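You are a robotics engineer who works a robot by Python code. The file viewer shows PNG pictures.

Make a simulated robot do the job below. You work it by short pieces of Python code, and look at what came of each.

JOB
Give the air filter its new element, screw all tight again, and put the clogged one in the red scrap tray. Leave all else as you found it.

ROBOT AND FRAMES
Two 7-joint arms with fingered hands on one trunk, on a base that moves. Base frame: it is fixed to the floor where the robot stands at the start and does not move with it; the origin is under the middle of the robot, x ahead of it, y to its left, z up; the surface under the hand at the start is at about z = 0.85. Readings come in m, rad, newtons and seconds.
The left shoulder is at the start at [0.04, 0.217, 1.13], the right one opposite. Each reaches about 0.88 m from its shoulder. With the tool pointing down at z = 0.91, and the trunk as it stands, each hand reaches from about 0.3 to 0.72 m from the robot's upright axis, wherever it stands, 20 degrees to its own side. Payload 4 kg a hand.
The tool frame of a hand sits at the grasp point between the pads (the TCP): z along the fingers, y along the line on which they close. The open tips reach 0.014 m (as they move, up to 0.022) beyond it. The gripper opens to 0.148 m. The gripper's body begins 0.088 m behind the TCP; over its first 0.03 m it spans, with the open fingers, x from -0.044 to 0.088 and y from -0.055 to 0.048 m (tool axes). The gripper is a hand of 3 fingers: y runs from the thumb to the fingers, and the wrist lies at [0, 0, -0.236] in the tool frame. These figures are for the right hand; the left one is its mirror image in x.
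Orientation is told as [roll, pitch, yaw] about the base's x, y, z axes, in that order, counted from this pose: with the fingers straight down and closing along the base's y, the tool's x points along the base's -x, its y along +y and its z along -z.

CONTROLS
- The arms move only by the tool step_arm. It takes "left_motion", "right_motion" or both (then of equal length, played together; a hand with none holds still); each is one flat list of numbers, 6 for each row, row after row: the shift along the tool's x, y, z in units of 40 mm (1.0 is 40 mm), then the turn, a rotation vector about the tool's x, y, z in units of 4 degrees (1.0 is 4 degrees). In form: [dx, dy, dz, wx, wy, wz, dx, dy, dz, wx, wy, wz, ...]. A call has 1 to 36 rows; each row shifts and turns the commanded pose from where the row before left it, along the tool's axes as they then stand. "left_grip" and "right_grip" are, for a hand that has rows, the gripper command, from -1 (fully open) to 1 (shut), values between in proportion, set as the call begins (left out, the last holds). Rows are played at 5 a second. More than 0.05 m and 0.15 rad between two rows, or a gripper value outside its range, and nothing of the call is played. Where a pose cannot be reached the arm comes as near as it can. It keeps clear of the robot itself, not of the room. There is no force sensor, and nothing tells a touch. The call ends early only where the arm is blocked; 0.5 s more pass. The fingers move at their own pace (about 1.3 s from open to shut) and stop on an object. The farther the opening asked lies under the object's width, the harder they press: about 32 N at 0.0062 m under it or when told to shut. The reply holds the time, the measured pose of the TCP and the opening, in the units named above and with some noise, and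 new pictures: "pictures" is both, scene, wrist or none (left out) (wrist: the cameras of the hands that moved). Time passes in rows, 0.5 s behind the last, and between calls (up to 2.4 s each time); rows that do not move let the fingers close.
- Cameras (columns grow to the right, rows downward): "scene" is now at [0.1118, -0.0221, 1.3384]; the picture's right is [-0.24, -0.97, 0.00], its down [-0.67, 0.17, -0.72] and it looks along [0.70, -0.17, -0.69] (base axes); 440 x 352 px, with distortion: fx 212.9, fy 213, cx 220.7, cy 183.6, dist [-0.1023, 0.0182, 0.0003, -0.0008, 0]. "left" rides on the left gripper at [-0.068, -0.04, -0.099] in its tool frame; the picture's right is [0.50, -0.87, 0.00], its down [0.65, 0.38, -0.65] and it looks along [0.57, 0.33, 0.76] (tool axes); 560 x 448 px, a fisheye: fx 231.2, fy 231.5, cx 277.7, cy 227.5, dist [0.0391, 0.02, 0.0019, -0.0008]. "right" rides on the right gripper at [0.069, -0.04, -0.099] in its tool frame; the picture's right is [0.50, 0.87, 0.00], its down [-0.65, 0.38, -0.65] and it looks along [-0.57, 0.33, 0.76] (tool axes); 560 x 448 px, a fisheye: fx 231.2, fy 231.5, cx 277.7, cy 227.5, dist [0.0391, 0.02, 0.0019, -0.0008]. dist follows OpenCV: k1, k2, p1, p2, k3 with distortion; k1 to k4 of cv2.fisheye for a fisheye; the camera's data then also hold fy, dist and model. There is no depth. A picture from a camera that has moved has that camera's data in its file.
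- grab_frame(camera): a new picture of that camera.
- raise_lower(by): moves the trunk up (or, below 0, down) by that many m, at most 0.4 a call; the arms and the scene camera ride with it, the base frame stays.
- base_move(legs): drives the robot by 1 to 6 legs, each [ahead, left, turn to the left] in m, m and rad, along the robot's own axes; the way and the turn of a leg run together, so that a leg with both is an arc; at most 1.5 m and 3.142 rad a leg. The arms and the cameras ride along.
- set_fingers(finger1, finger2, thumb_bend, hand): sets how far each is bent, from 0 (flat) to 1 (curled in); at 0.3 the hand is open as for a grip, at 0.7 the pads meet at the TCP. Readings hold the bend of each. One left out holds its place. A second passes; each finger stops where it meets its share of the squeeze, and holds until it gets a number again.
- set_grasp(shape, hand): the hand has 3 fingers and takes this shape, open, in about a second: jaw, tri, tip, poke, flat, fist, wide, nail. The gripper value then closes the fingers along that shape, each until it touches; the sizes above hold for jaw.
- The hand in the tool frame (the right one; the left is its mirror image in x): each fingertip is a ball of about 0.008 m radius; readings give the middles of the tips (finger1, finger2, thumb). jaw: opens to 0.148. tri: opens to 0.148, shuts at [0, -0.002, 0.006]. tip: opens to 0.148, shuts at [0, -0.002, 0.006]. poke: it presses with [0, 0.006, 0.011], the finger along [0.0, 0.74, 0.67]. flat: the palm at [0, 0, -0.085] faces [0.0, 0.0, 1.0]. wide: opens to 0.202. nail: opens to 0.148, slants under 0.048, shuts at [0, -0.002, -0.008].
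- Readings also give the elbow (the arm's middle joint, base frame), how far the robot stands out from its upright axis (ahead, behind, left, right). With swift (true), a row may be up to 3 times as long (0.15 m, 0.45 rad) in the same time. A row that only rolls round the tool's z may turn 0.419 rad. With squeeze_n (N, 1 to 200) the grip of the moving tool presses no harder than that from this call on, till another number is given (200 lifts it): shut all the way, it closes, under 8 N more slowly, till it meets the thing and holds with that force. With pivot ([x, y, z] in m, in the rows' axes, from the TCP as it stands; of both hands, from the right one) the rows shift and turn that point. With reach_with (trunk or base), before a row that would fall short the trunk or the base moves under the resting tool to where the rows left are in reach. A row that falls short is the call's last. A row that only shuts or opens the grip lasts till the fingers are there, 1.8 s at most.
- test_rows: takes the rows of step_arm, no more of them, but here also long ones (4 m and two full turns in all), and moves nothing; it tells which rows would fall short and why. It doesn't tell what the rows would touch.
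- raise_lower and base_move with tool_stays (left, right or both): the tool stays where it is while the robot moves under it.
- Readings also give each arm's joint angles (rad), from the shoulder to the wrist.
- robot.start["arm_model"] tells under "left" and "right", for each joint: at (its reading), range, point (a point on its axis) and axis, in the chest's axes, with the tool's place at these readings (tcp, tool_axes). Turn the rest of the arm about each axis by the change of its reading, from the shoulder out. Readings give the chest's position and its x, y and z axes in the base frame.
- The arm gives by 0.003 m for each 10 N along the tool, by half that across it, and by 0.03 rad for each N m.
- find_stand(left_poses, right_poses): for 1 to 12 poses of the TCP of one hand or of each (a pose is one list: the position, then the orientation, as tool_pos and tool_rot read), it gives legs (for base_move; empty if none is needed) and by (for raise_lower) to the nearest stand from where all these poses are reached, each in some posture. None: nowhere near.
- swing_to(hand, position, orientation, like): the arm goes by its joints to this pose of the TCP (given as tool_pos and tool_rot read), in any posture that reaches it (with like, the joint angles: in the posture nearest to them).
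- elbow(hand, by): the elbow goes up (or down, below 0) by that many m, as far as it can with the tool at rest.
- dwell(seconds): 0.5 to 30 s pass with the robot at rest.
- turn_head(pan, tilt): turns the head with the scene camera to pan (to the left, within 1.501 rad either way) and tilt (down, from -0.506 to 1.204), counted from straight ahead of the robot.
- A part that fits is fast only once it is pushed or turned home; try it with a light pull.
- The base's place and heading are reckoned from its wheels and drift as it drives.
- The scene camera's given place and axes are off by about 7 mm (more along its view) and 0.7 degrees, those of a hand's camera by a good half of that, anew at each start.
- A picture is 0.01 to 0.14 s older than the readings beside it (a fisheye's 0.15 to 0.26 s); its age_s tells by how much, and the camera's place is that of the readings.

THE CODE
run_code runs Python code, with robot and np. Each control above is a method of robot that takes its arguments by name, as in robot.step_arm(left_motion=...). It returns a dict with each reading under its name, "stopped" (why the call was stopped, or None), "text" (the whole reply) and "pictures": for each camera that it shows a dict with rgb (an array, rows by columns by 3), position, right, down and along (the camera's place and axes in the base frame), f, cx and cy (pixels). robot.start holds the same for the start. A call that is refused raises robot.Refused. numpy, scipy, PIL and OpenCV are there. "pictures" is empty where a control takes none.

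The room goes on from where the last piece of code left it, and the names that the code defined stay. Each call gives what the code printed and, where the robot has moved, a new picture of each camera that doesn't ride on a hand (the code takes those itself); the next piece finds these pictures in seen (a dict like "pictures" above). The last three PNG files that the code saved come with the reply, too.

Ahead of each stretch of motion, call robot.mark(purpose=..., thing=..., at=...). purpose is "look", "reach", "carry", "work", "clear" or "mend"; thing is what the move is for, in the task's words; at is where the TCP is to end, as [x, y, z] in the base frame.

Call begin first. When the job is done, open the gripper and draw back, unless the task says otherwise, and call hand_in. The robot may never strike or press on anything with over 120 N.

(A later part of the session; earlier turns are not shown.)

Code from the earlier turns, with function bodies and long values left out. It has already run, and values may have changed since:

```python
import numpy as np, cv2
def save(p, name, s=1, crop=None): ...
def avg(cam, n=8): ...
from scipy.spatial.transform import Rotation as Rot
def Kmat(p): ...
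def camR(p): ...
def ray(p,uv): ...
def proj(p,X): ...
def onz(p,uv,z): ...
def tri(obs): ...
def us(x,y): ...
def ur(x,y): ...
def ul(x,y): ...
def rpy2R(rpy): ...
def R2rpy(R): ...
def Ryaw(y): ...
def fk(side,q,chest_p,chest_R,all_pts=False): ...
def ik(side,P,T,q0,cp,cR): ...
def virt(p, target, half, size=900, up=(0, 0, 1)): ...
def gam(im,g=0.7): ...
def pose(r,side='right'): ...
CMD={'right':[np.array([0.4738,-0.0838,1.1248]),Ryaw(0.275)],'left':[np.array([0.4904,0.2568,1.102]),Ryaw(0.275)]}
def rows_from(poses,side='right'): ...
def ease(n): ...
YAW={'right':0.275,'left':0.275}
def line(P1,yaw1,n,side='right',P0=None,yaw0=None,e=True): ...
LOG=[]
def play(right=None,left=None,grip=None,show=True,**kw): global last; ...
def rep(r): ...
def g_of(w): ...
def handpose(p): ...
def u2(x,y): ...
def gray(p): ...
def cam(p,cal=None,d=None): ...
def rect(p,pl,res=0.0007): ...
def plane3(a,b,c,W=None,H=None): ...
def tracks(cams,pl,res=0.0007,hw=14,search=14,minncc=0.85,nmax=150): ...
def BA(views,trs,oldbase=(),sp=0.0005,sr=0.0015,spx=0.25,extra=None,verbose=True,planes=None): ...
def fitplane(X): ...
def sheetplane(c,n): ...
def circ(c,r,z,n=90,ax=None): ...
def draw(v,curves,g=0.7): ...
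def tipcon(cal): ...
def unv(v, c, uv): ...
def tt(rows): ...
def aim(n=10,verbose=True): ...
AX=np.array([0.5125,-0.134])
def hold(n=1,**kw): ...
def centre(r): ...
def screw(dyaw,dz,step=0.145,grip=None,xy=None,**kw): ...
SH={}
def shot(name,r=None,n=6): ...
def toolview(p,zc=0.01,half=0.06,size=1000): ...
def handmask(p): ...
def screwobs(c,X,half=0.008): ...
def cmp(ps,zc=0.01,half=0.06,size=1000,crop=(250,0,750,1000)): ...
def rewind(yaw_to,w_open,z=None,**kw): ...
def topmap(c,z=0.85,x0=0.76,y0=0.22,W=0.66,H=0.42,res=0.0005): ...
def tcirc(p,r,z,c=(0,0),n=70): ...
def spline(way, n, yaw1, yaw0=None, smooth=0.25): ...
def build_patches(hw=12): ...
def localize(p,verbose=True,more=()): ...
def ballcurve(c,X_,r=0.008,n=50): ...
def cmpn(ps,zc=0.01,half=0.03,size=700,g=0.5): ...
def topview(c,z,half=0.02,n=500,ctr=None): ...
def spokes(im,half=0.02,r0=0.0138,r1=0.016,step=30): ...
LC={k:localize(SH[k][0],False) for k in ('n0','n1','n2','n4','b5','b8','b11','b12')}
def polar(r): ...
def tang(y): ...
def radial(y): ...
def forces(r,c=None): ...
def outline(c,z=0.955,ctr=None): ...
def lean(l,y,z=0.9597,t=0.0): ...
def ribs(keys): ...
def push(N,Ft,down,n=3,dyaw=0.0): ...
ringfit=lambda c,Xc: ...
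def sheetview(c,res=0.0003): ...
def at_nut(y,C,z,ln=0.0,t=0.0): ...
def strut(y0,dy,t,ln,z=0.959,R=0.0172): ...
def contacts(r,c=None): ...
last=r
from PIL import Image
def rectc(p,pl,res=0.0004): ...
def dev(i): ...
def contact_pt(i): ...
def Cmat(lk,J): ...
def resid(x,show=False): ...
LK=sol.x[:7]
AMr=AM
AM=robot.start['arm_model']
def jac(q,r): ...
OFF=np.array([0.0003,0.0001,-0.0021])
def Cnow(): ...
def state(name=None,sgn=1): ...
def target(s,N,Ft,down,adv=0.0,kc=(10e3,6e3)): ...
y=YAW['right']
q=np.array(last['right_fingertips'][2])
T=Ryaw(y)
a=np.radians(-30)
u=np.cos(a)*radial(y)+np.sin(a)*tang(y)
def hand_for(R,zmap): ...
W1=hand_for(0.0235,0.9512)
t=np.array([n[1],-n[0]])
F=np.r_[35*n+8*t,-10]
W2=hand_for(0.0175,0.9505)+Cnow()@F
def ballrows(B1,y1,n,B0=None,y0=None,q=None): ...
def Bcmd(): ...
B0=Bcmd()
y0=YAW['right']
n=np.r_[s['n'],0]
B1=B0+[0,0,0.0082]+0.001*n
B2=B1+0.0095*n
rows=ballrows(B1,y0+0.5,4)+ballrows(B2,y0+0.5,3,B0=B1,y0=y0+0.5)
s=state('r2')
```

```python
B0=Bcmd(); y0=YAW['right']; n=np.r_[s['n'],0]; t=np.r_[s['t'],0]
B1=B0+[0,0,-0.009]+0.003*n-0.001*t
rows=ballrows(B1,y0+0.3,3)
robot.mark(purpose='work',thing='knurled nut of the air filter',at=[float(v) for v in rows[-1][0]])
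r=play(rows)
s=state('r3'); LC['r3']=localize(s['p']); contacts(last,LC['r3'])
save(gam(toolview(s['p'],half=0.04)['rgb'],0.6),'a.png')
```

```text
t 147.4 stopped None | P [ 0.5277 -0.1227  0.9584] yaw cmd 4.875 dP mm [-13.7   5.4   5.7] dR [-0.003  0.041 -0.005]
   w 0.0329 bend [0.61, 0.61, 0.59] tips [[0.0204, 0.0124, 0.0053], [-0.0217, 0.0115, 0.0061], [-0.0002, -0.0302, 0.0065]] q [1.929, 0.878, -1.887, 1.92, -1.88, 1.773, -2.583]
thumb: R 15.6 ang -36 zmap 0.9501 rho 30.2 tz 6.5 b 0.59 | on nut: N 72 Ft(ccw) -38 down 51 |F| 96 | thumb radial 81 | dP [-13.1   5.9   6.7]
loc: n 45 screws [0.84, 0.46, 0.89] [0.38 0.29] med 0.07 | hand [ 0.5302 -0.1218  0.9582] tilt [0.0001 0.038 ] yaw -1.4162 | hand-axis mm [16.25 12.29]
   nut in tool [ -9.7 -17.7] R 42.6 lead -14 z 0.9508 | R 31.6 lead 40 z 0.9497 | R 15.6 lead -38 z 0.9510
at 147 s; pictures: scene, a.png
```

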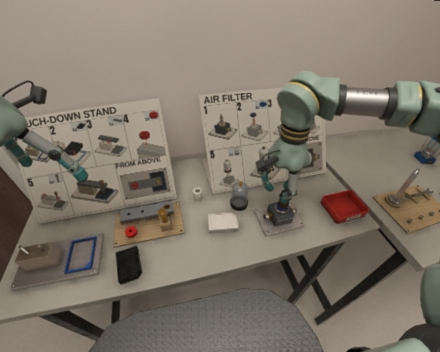

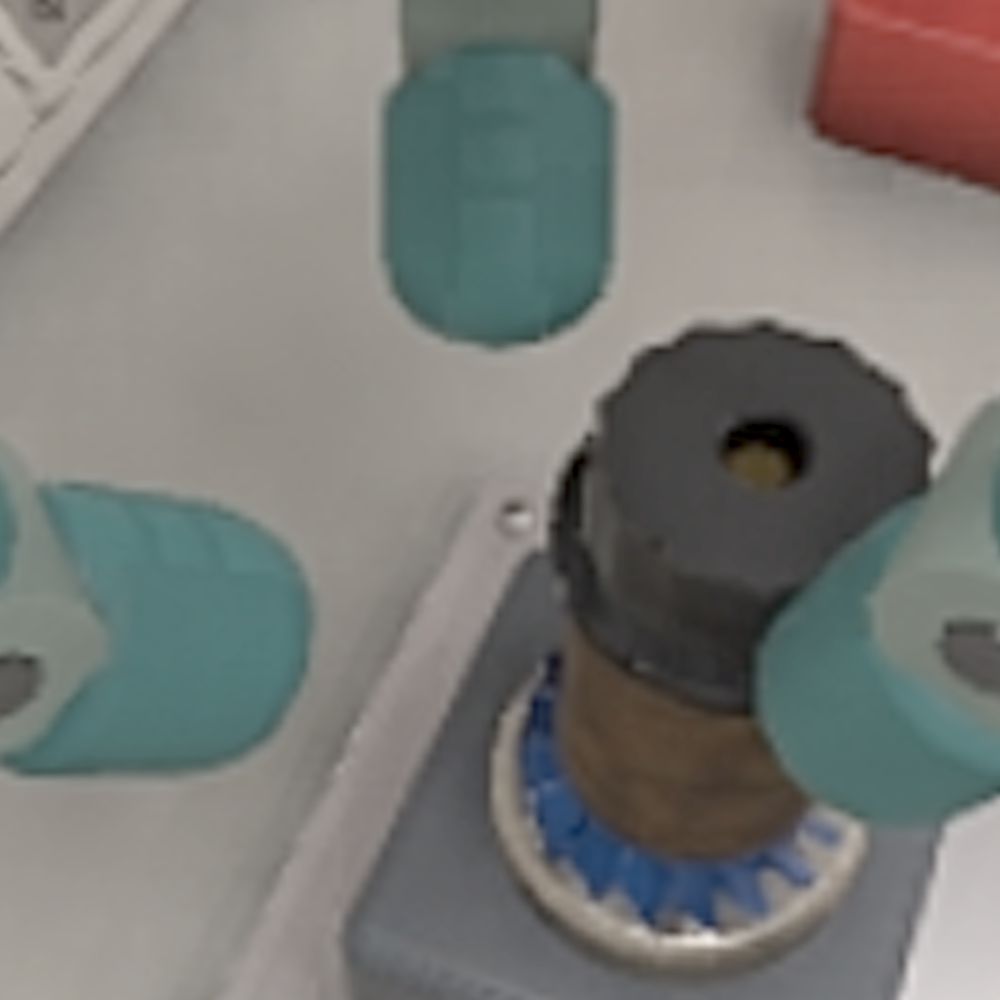

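```python
B0=Bcmd(); y0=YAW['right']; n=np.r_[s['n'],0]; t=np.r_[s['t'],0]
B1=B0+0.014*t+0.002*n
rows=ballrows(B1,y0,5)
robot.mark(purpose='work',thing='knurled nut of the air filter',at=[float(v) for v in rows[-1][0]])
r=play(rows)
s=state('r4'); LC['r4']=localize(s['p']); contacts(last,LC['r4'])
save(gam(toolview(s['p'],half=0.04)['rgb'],0.6),'a.png')
Image.fromarray(ribs(['p5','r2','r3','r4'])).save('b.png')
```

```text
t 149.1 stopped None | P [ 0.5254 -0.148   0.9549] yaw cmd 4.875 dP mm [-11.5  -6.5   2.2] dR [ 0.    0.03 -0.01]
   w 0.0239 bend [0.61, 0.61, 0.6] tips [[0.0204, 0.0124, 0.0053], [-0.0217, 0.0115, 0.0061], [-0.0001, -0.0203, 0.001]] q [1.939, 0.93, -1.904, 1.948, -1.901, 1.775, -2.608]
thumb: R 18.1 ang 64 zmap 0.9517 rho 20.3 tz 1.0 b 0.60 | on nut: N 65 Ft(ccw) 53 down 58 |F| 102 | thumb radial 76 | dP [-9.7 -6.7  3.4]
loc: n 1 screws [0.38, 0.39, 0.43, 0.37] [] med 0.35 | hand [ 0.527  -0.1445  0.9545] tilt [-0.0005  0.0305] yaw -1.4098 | hand-axis mm [ 13.03 -10.4 ]
   nut in tool [ 12.3 -11. ] R 24.8 lead -40 z 0.9471 | R 40.8 lead 6 z 0.9461 | R 15.5 lead 53 z 0.9523
at 149 s; pictures: scene, a.png, b.png
```

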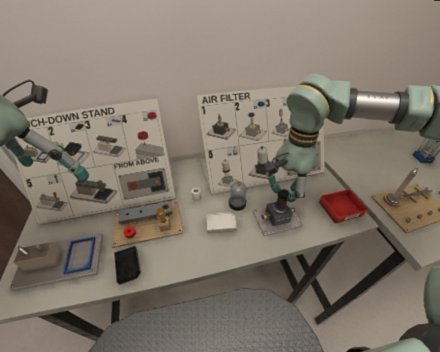

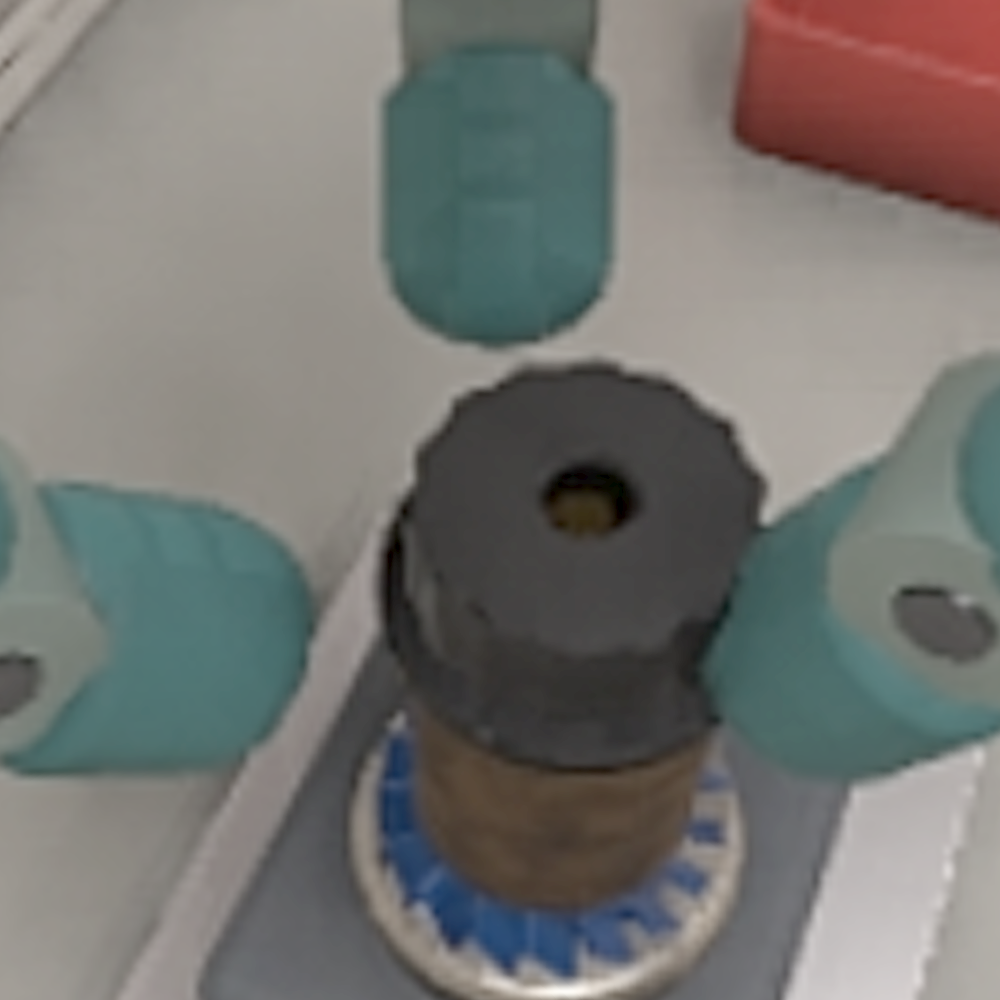

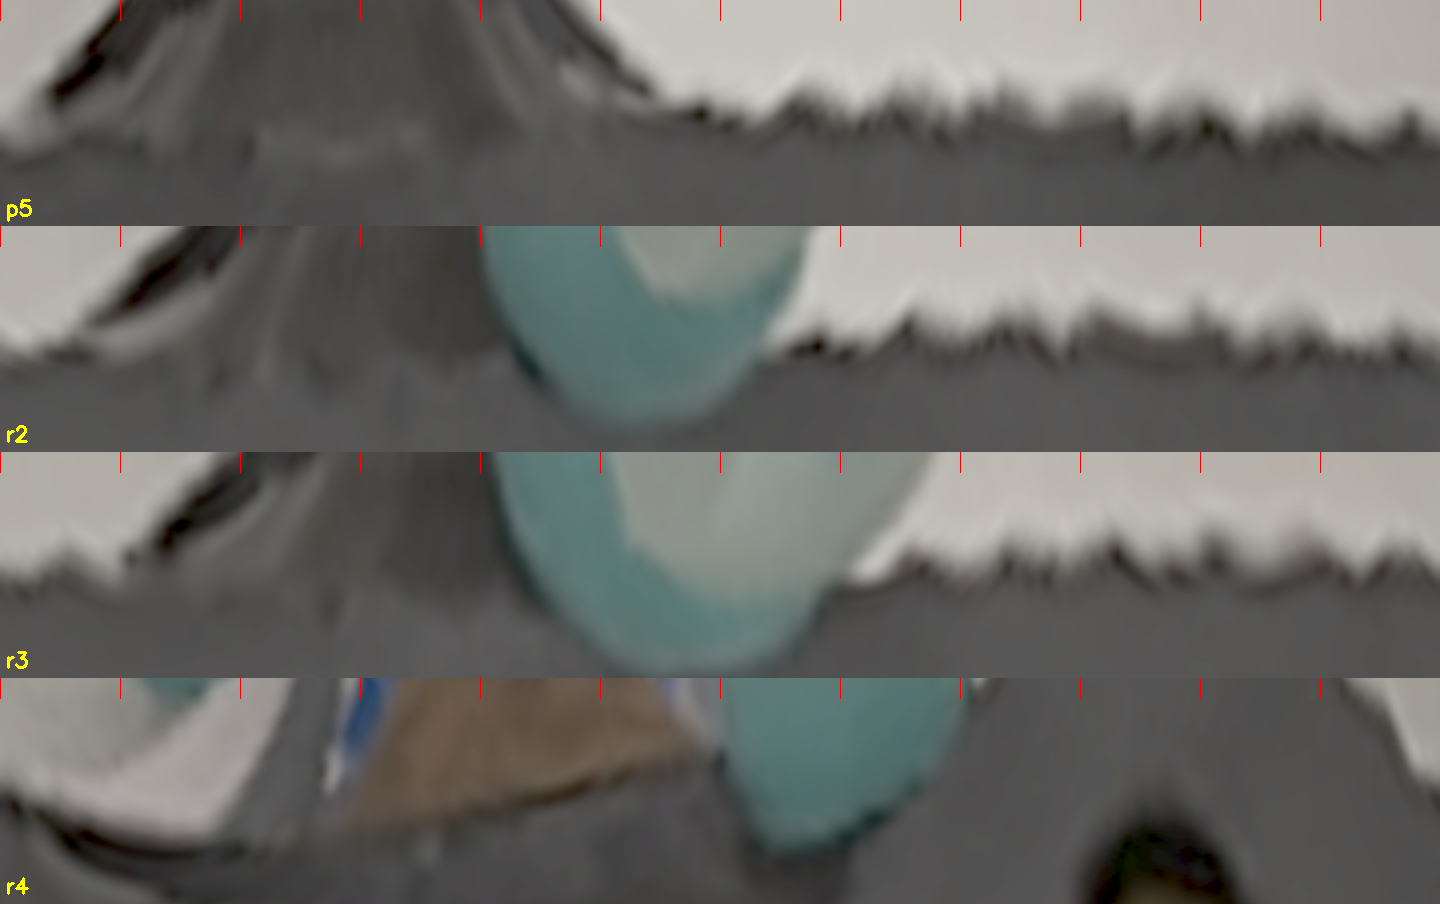

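```python
s=state('r5'); LC['r5']=localize(s['p']); contacts(last,LC['r5'])
print(s['p'].get('age_s'))
save(gam(toolview(s['p'],half=0.04)['rgb'],0.6),'a.png')
Image.fromarray(ribs(['p5','r2','r3','r5'])).save('b.png')
```

```text
thumb: R 18.1 ang 64 zmap 0.9517 rho 20.3 tz 1.0 b 0.60 | on nut: N 65 Ft(ccw) 53 down 58 |F| 102 | thumb radial 76 | dP [-9.7 -6.7  3.4]
loc: n 1 screws [0.38, 0.38, 0.43, 0.37] [] med 0.35 | hand [ 0.527  -0.1445  0.9545] tilt [-0.0005  0.0305] yaw -1.4098 | hand-axis mm [ 13.04 -10.42]
   nut in tool [ 12.4 -11. ] R 24.8 lead -40 z 0.9471 | R 40.8 lead 6 z 0.9461 | R 15.5 lead 53 z 0.9523
0.166
at 149 s; pictures: a.png, b.png
```

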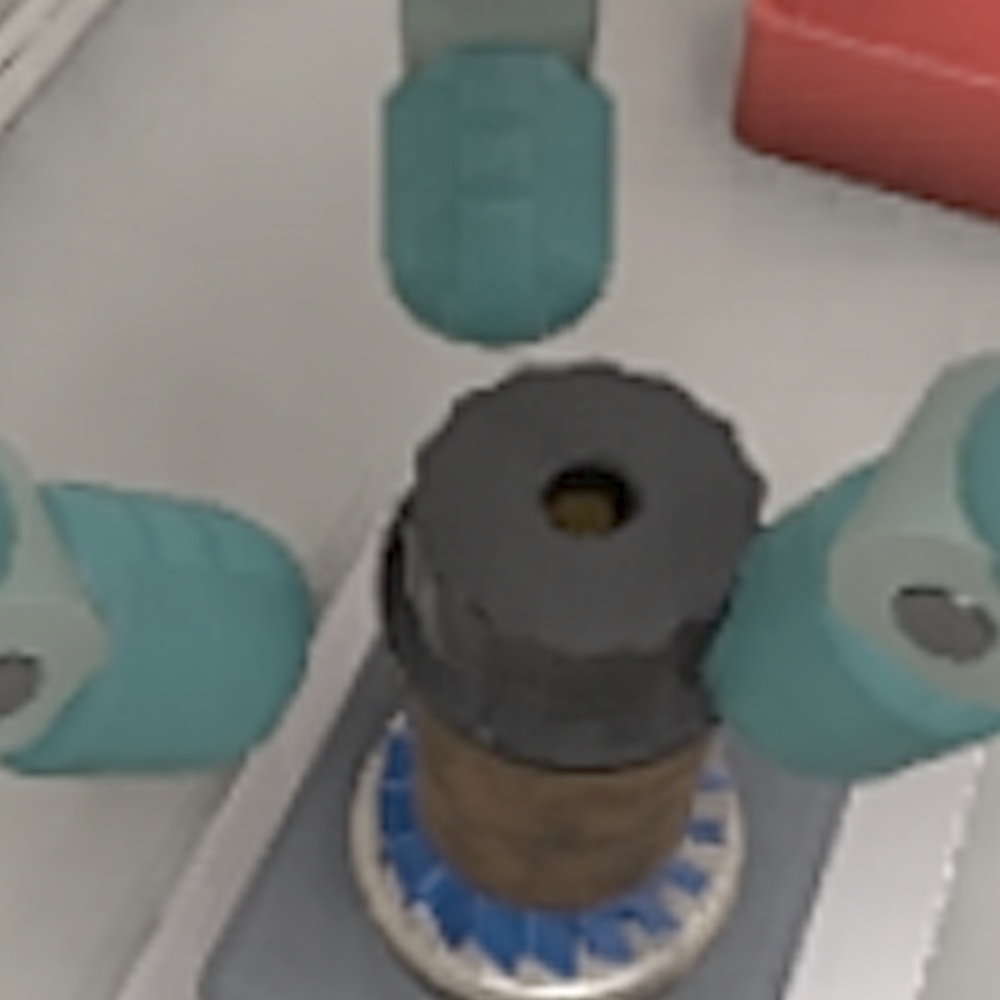

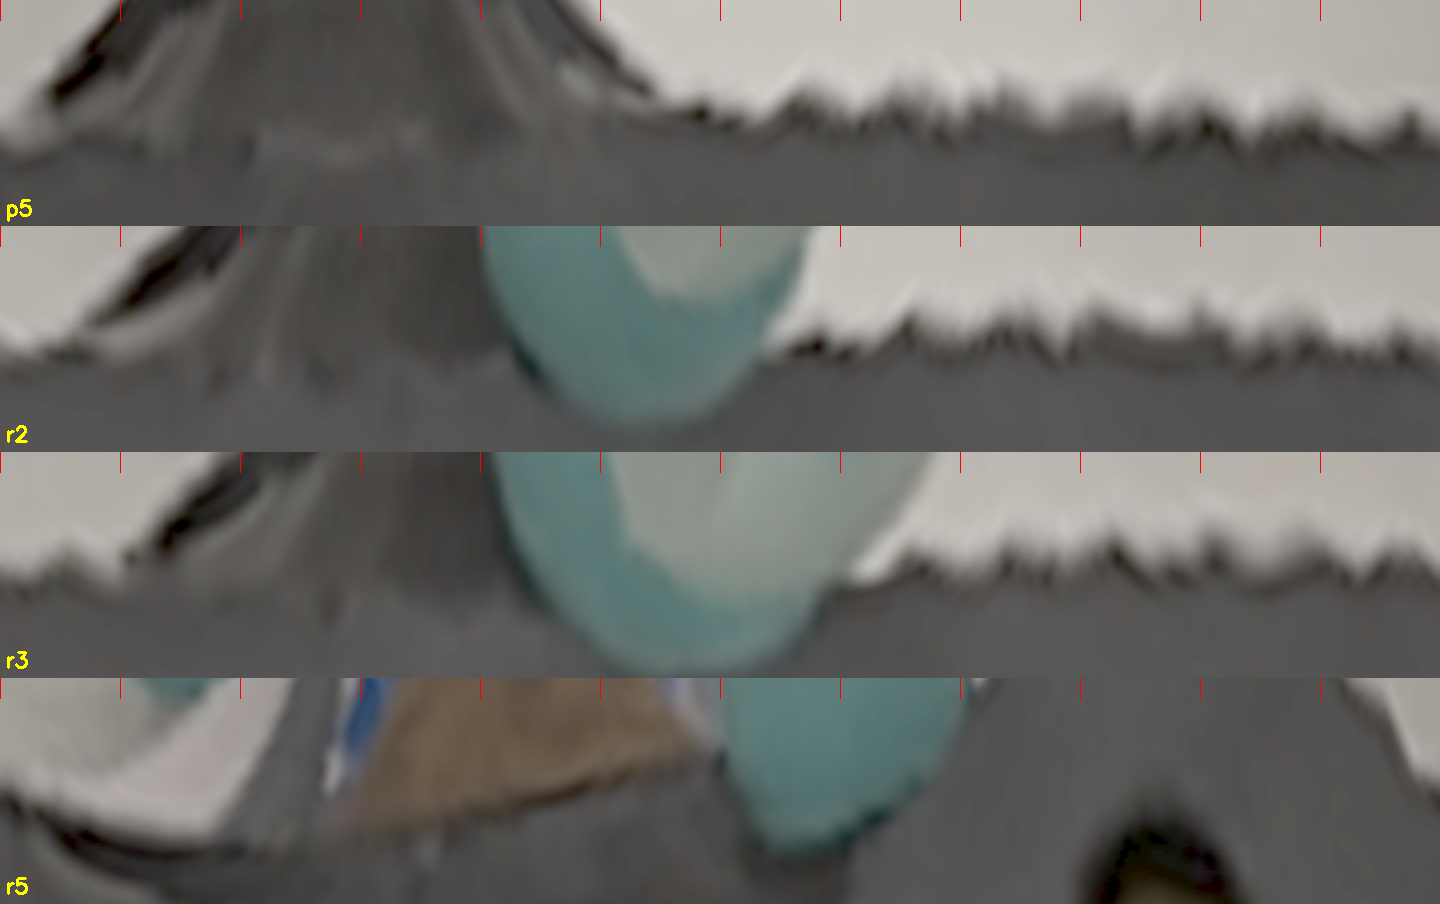

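```python
p=dict(SH['r5'][0]); best=None
for dx in (-0.003,0,0.003,0.006):
  for dy in (0.006,0.009,0.012):
    p2=dict(p); p2['position']=np.array(p['position'])+[dx,dy,0.001]
    c=cam(p2); tv=topview(c,0.955,half=0.02,n=200).astype(float)
    g=tv.mean(2); yy,xx=np.mgrid[:200,:200]; rr=np.hypot(xx-99.5,yy-99.5)*0.2
    sc=g[(rr>5)&(rr<11)].std()+g[rr<3].mean()
    if best is None or sc<best[0]: best=(sc,dx,dy)
print(best)
p2=dict(p); p2['position']=np.array(p['position'])+[best[1],best[2],0.001]
for it in range(3):
    c=localize(p2); p2['position']=np.array(p2['position'])+(c['P']-handpose(p2)[0])
LC['r5']=c
Image.fromarray(ribs(['p5','r2','r3','r5'])).save('b.png')
Image.fromarray(np.hstack([topview(LC[k],0.955) for k in ['r2','r3','r5']])).save('a.png')
```

```text
(np.float64(49.630104181264365), -0.003, 0.012)
loc: n 41 screws [0.85, 0.41, 0.89] [0.29 0.67] med 0.09 | hand [ 0.523  -0.1352  0.9556] tilt [0.0029 0.0369] yaw -1.4201 | hand-axis mm [ 9.12 -1.1 ]
loc: n 41 screws [0.85, 0.41, 0.88] [0.29 0.62] med 0.09 | hand [ 0.523  -0.1352  0.9556] tilt [0.0028 0.0371] yaw -1.4201 | hand-axis mm [ 9.12 -1.1 ]
loc: n 41 screws [0.85, 0.41, 0.88] [0.31 0.55] med 0.09 | hand [ 0.523  -0.1352  0.9556] tilt [0.0028 0.0372] yaw -1.4201 | hand-axis mm [ 9.12 -1.11]
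at 149 s; pictures: b.png, a.png
```

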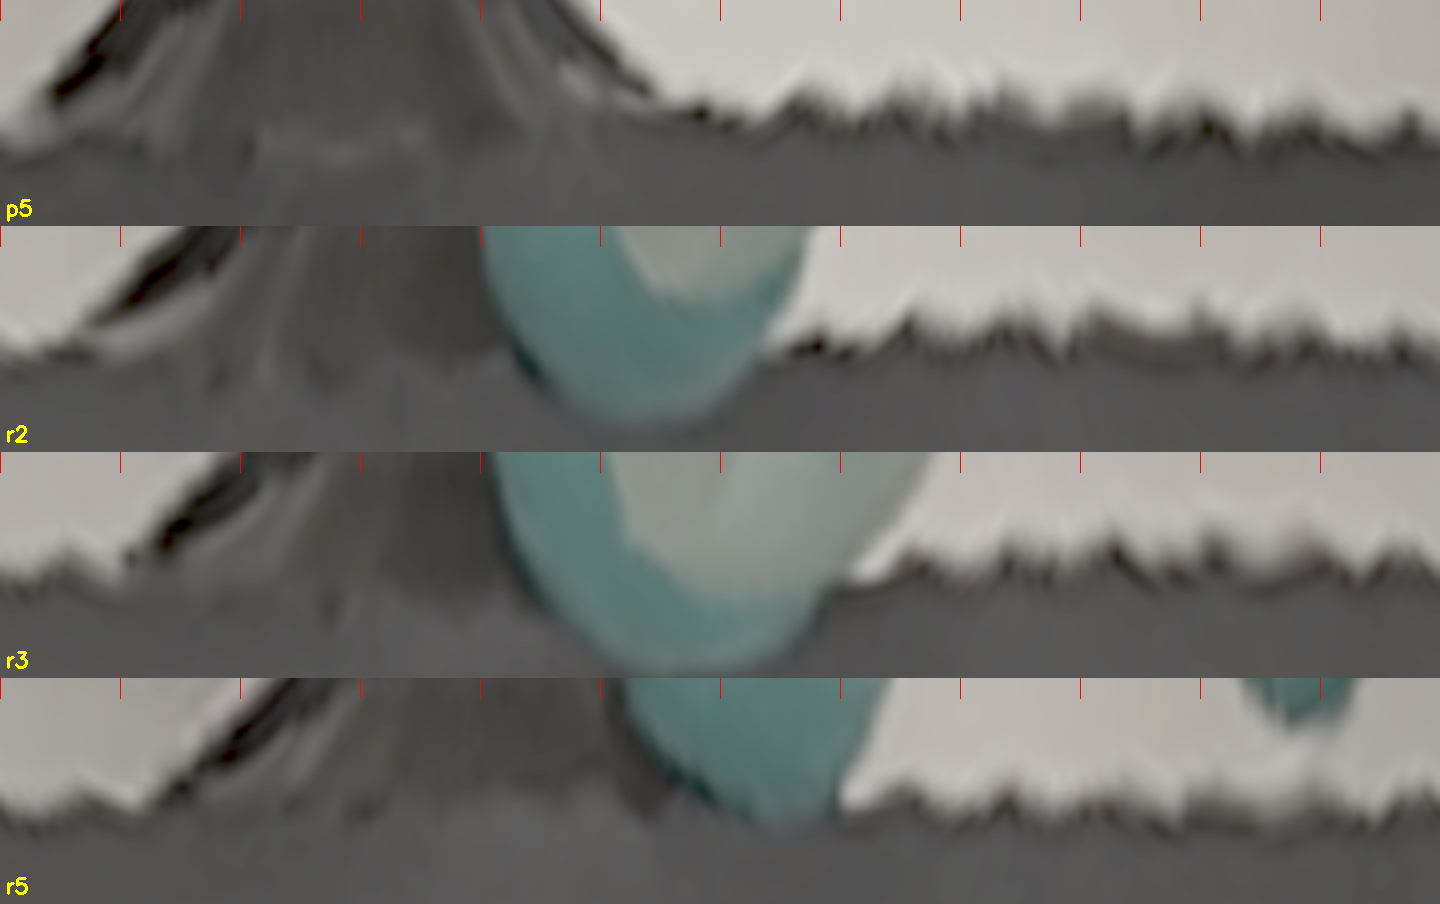

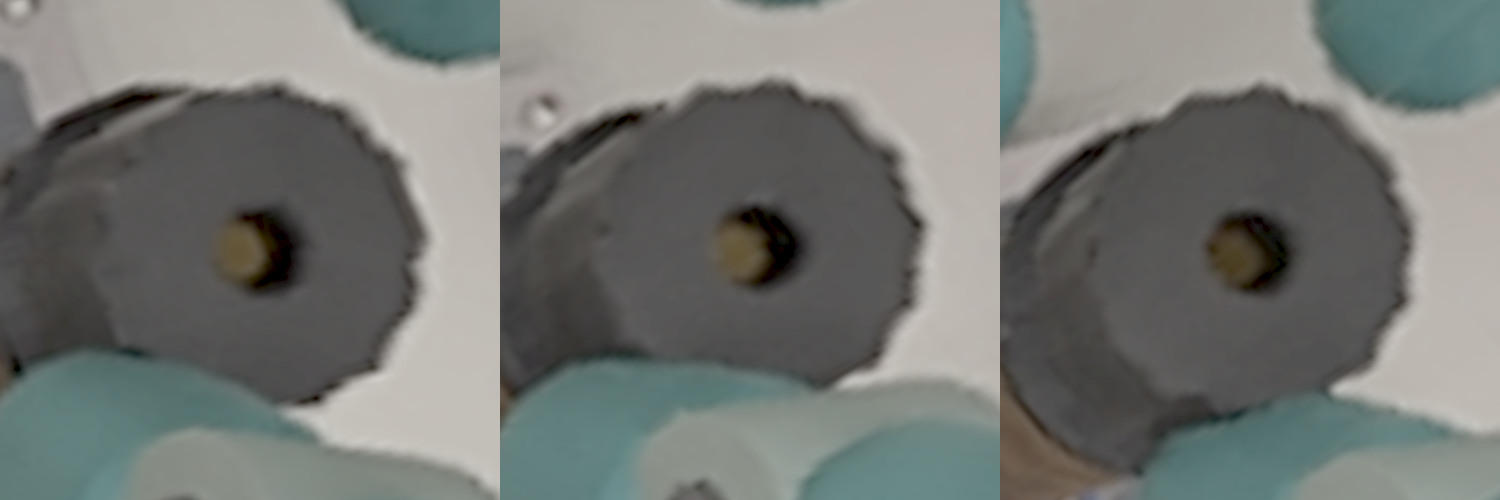

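```python
last=robot.dwell(seconds=0.7); LOG.append((last,CMD['right'][0].copy(),YAW['right'])); rep(last)
s=state('r6'); LC['r6']=localize(s['p']); contacts(last,LC['r6'])
save(gam(toolview(s['p'],half=0.04)['rgb'],0.6),'a.png')
Image.fromarray(ribs(['p5','r3','r5','r6'])).save('b.png')
```

```text
t 149.8 stopped None | P [ 0.5473 -0.1403  0.9561] yaw cmd 4.875 dP mm [10.4  1.2  3.4] dR [ 0.007 -0.012  0.01 ]
   w 0.0165 bend [0.61, 0.61, 0.65] tips [[0.0204, 0.0124, 0.0053], [-0.0217, 0.0115, 0.0061], [-0.0005, -0.0103, -0.0002]] q [1.946, 0.923, -1.897, 1.941, -1.925, 1.756, -2.609]
thumb: R 28.5 ang 154 zmap 0.9537 rho 10.3 tz -0.2 b 0.65 | on nut: N 54 Ft(ccw) -27 down -18 |F| 63 | thumb radial -61 | dP [12.8  1.7  4.8]
loc: n 43 screws [0.88, 0.61, 0.69, 0.91] [0.29 0.34] med 0.09 | hand [ 0.5461 -0.139   0.953 ] tilt [ 0.0046 -0.0053] yaw -1.3967 | hand-axis mm [32.19 -4.96]
   nut in tool [ 10.4 -30.9] R 44.4 lead -46 z 0.9460 | R 53.2 lead 25 z 0.9451 | R 23.3 lead 149 z 0.9513
at 150 s; pictures: scene, a.png, b.png
```

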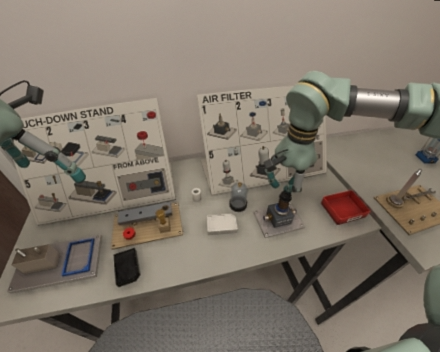

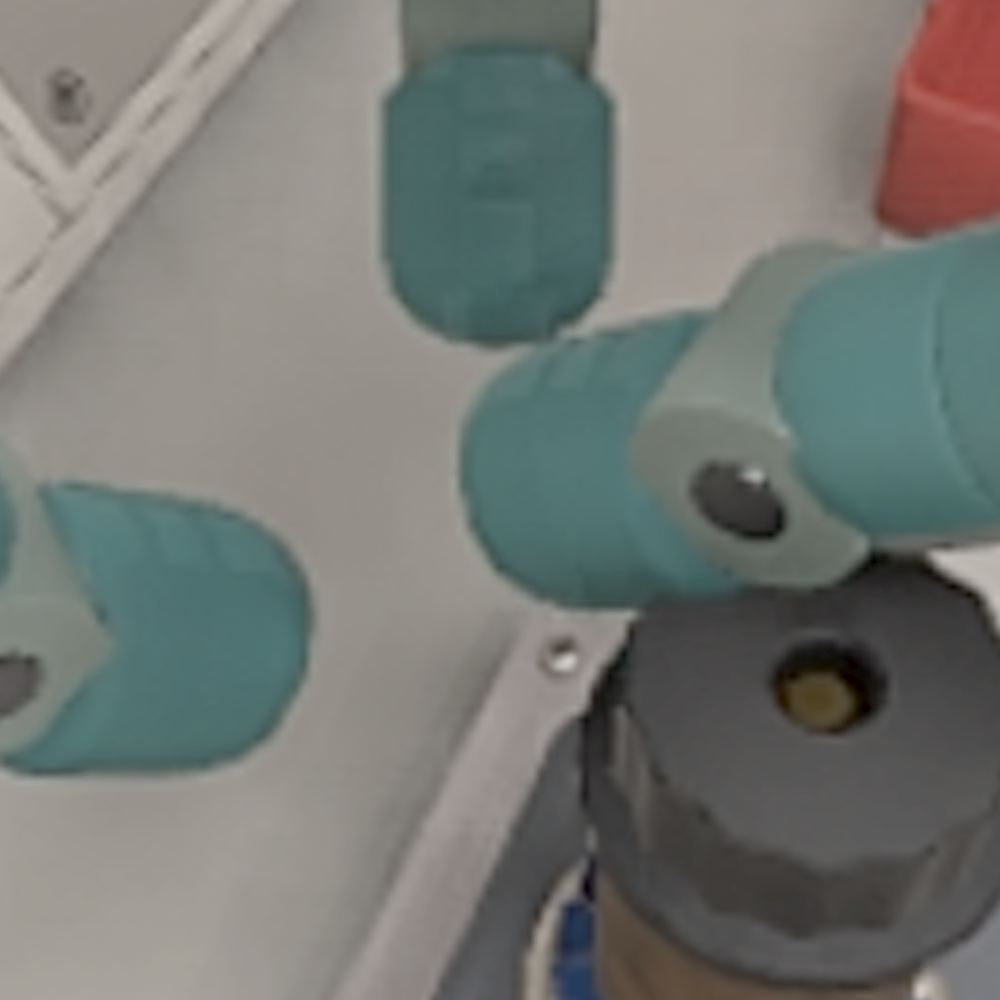

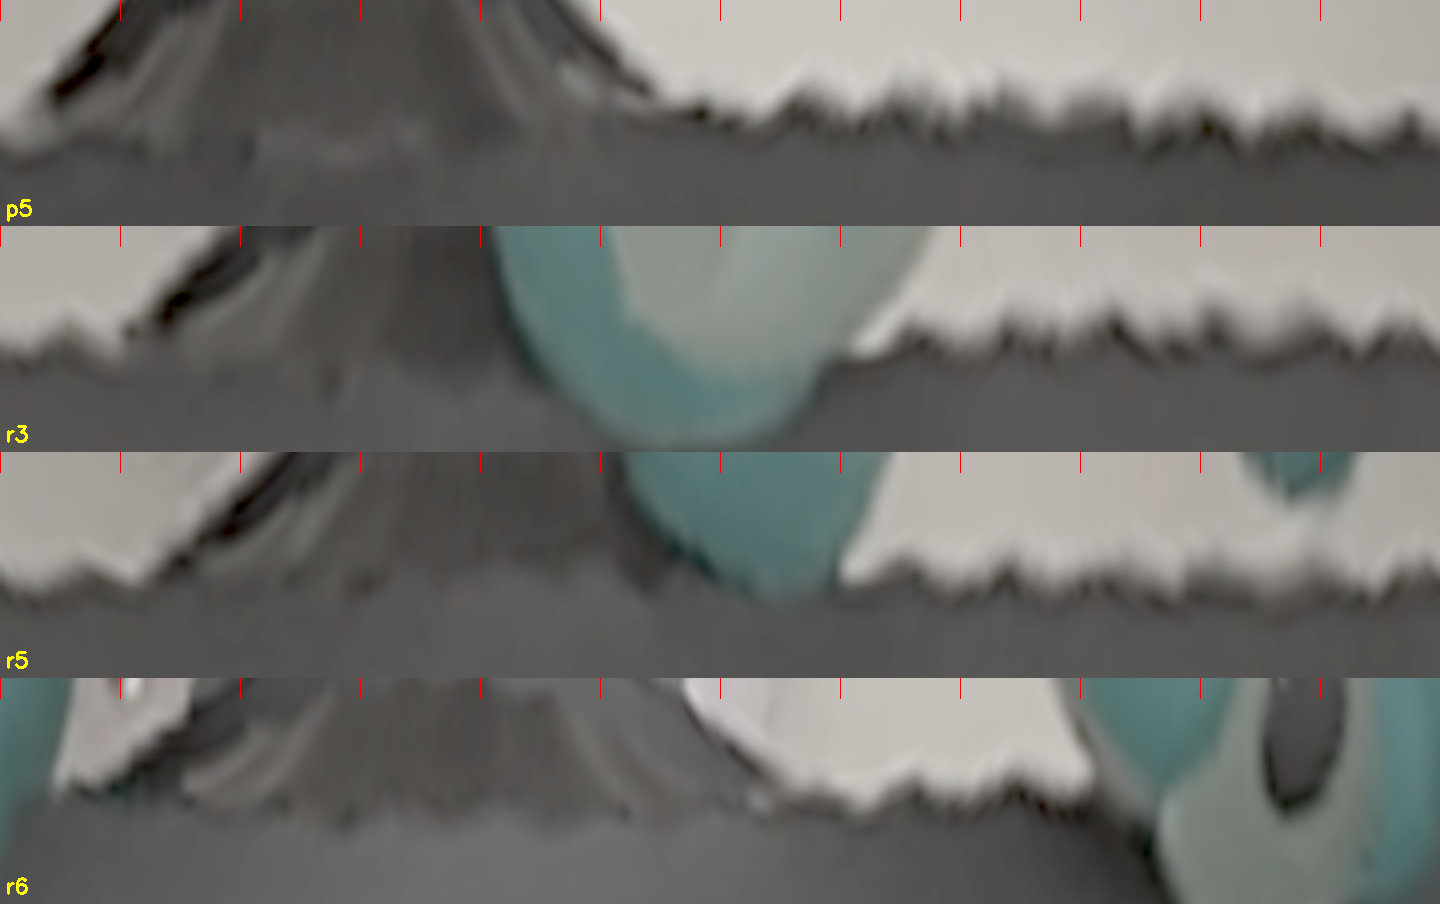

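```python
y=YAW['right']; P0=CMD['right'][0].copy()
robot.mark(purpose='mend',thing='knurled nut of the air filter',at=[AX[0],AX[1],0.958])
r=play(line(P0+[0.004,0,0.020],y,3,e=False))
top=np.r_[AX,0.974]
r=play(line(top,y,3,e=False)+line(np.r_[AX,0.958],y,3,P0=top,e=False),grip=g_of(0.044))
s=state('s0'); LC['s0']=localize(s['p']); contacts(last,LC['s0'])
save(gam(toolview(s['p'],half=0.04)['rgb'],0.6),'a.png')
Image.fromarray(ribs(['p5','r3','r6','s0'])).save('b.png')
```

```text
t 151.1 stopped None | P [ 0.5387 -0.1385  0.9701] yaw cmd 4.875 dP mm [-2.2  3.  -2.6] dR [-0.002  0.005  0.008]
   w 0.0416 bend [0.61, 0.61, 0.54] tips [[0.0204, 0.0124, 0.0053], [-0.0217, 0.0115, 0.0061], [0.0001, -0.0397, 0.0064]] q [1.977, 0.918, -1.897, 1.937, -1.902, 1.796, -2.63]
t 152.8 stopped None | P [ 0.5135 -0.1335  0.9553] yaw cmd 4.875 dP mm [ 1.   0.5 -2.7] dR [-0.     0.002  0.006]
   w 0.044 bend [0.58, 0.58, 0.58] tips [[0.0266, 0.0146, 0.0067], [-0.0253, 0.015, 0.0066], [0.0001, -0.03, 0.0063]] q [1.946, 0.934, -1.881, 2.053, -1.925, 1.766, -2.51]
thumb: R 27.7 ang 3 zmap 0.9469 rho 30.0 tz 6.3 b 0.58 | on nut: N -13 Ft(ccw) -5 down -8 |F| 17 | thumb radial -14 | dP [ 2.3 -1.1 -0.9]
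loc: n 43 screws [0.84, 0.37, 0.88] [0.48 0.27] med 0.09 | hand [ 0.5142 -0.1344  0.9548] tilt [0.0003 0.0035] yaw -1.3988 | hand-axis mm [ 0.29 -0.32]
   nut in tool [ 0.4 -0.2] R 30.1 lead -1 z 0.9463 | R 29.8 lead 0 z 0.9464 | R 29.8 lead 1 z 0.9468
at 153 s; pictures: scene, a.png, b.png
```

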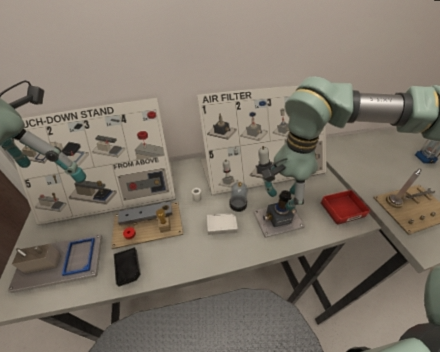

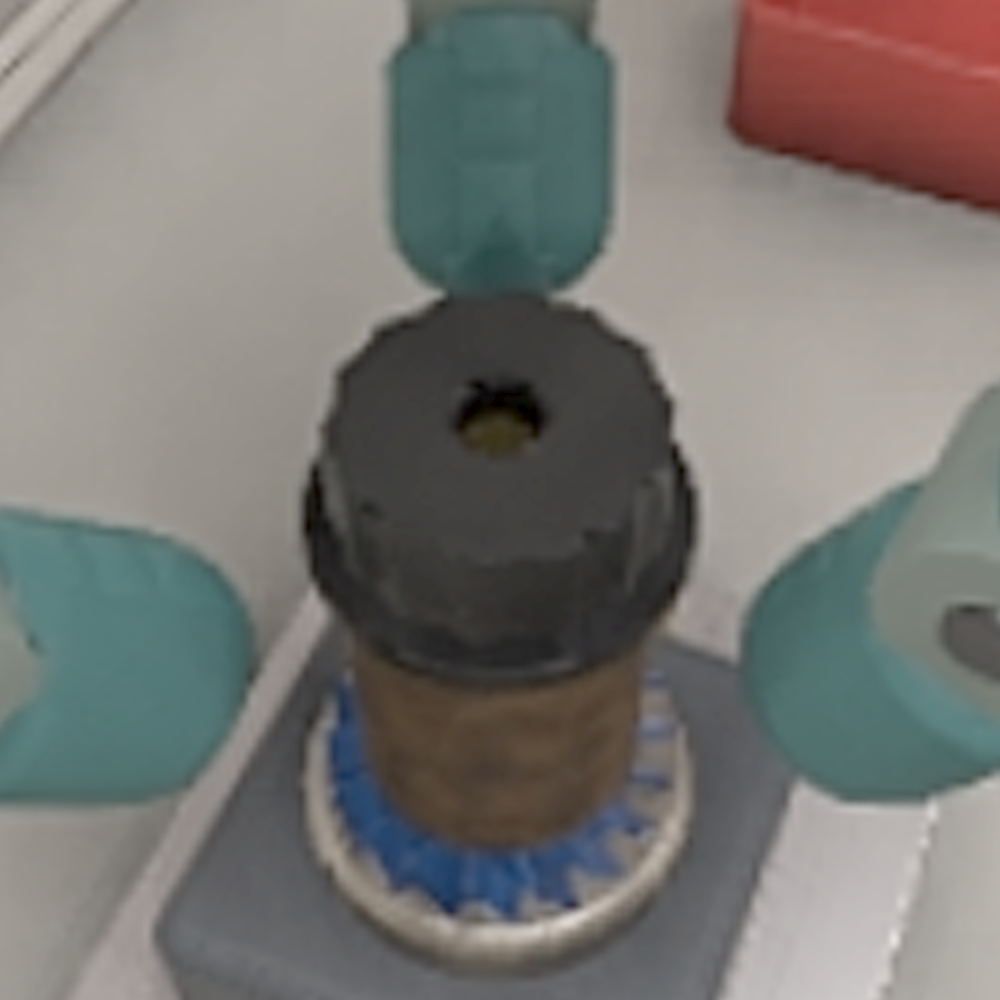

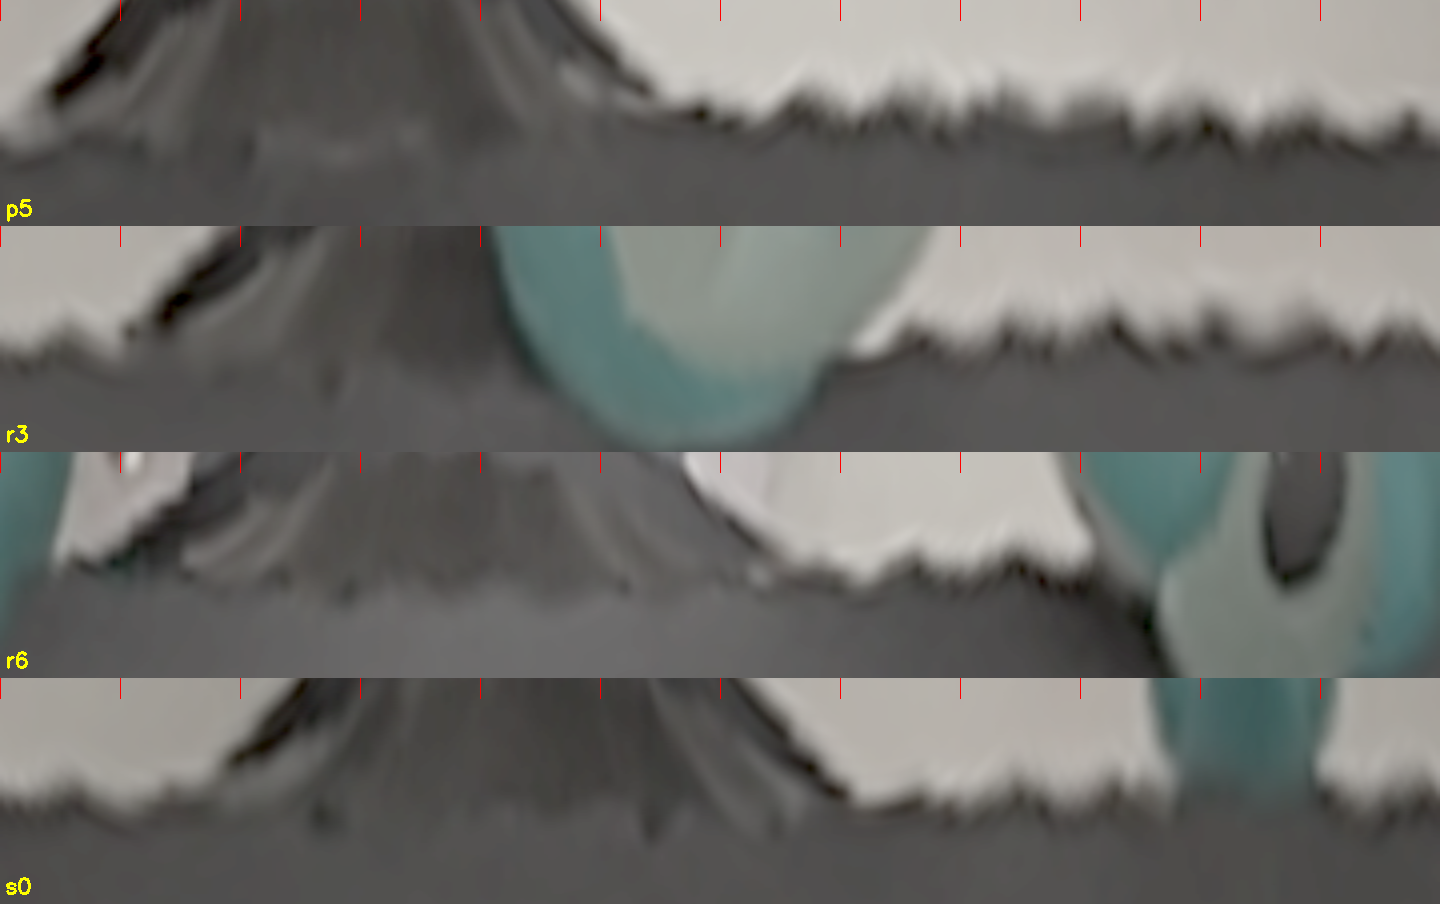

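```python
y=YAW['right']; P0=np.r_[AX,0.9595]
robot.mark(purpose='work',thing='knurled nut of the air filter',at=[float(v) for v in P0])
r=play([(P0,y)]*4,grip=g_of(0.0195)); print(polar(r))
s=state('s1')
r=play(line(P0,y-0.36,3,e=False)); print(polar(r))
s=state('s2'); LC['s2']=localize(s['p']); contacts(last,LC['s2'])
save(gam(toolview(s['p'],half=0.04)['rgb'],0.6),'a.png')
Image.fromarray(ribs(['p5','r3','s0','s2'])).save('b.png')
```

```text
t 154.1 stopped None | P [ 0.5127 -0.1336  0.9568] yaw cmd 4.875 dP mm [ 0.2  0.4 -2.7] dR [-0.001 -0.005  0.008]
   w 0.0282 bend [0.67, 0.68, 0.63] tips [[0.0135, 0.0071, 0.0035], [-0.0133, 0.0071, 0.0029], [-0.001, -0.0177, 0.0041]] q [1.953, 0.935, -1.878, 2.056, -1.927, 1.768, -2.51]
[(15.2, -0.6, 3.5), (15.1, 0.5, 2.9), (17.7, -1.0, 4.1)]
thumb: R 15.7 ang 7 zmap 0.9513 rho 17.7 tz 4.1 b 0.63 | on nut: N -10 Ft(ccw) -4 down -5 |F| 11 | thumb radial -10 | dP [ 1.9 -0.6 -0.1]
t 155.4 stopped None | P [ 0.5127 -0.135   0.959 ] yaw cmd 4.515 dP mm [ 0.2 -1.  -0.5] dR [0.009 0.    0.013]
   w 0.0269 bend [0.67, 0.7, 0.63] tips [[0.0155, 0.0033, 0.0034], [-0.0089, 0.0115, 0.0021], [-0.0008, -0.0165, 0.0042]] q [1.923, 0.946, -1.841, 2.054, -1.941, 1.794, -2.171]
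[(15.1, -4.9, 3.4), (13.5, -5.5, 2.1), (16.5, -0.8, 4.2)]
thumb: R 15.6 ang 11 zmap 0.9505 rho 16.5 tz 4.2 b 0.63 | on nut: N -3 Ft(ccw) -8 down -1 |F| 9 | thumb radial -5 | dP [ 0.4 -2.2 -0.9]
loc: n 19 screws [0.87, 0.89] [0.24 0.49] med 0.11 | hand [ 0.5129 -0.1357  0.9568] tilt [0.0061 0.002 ] yaw -1.744 | hand-axis mm [-0.99 -1.67]
   nut in tool [1.8 0.7] R 14.0 lead 1 z 0.9517 | R 15.2 lead -7 z 0.9528 | R 17.4 lead 6 z 0.9508
at 155 s; pictures: scene, a.png, b.png
```

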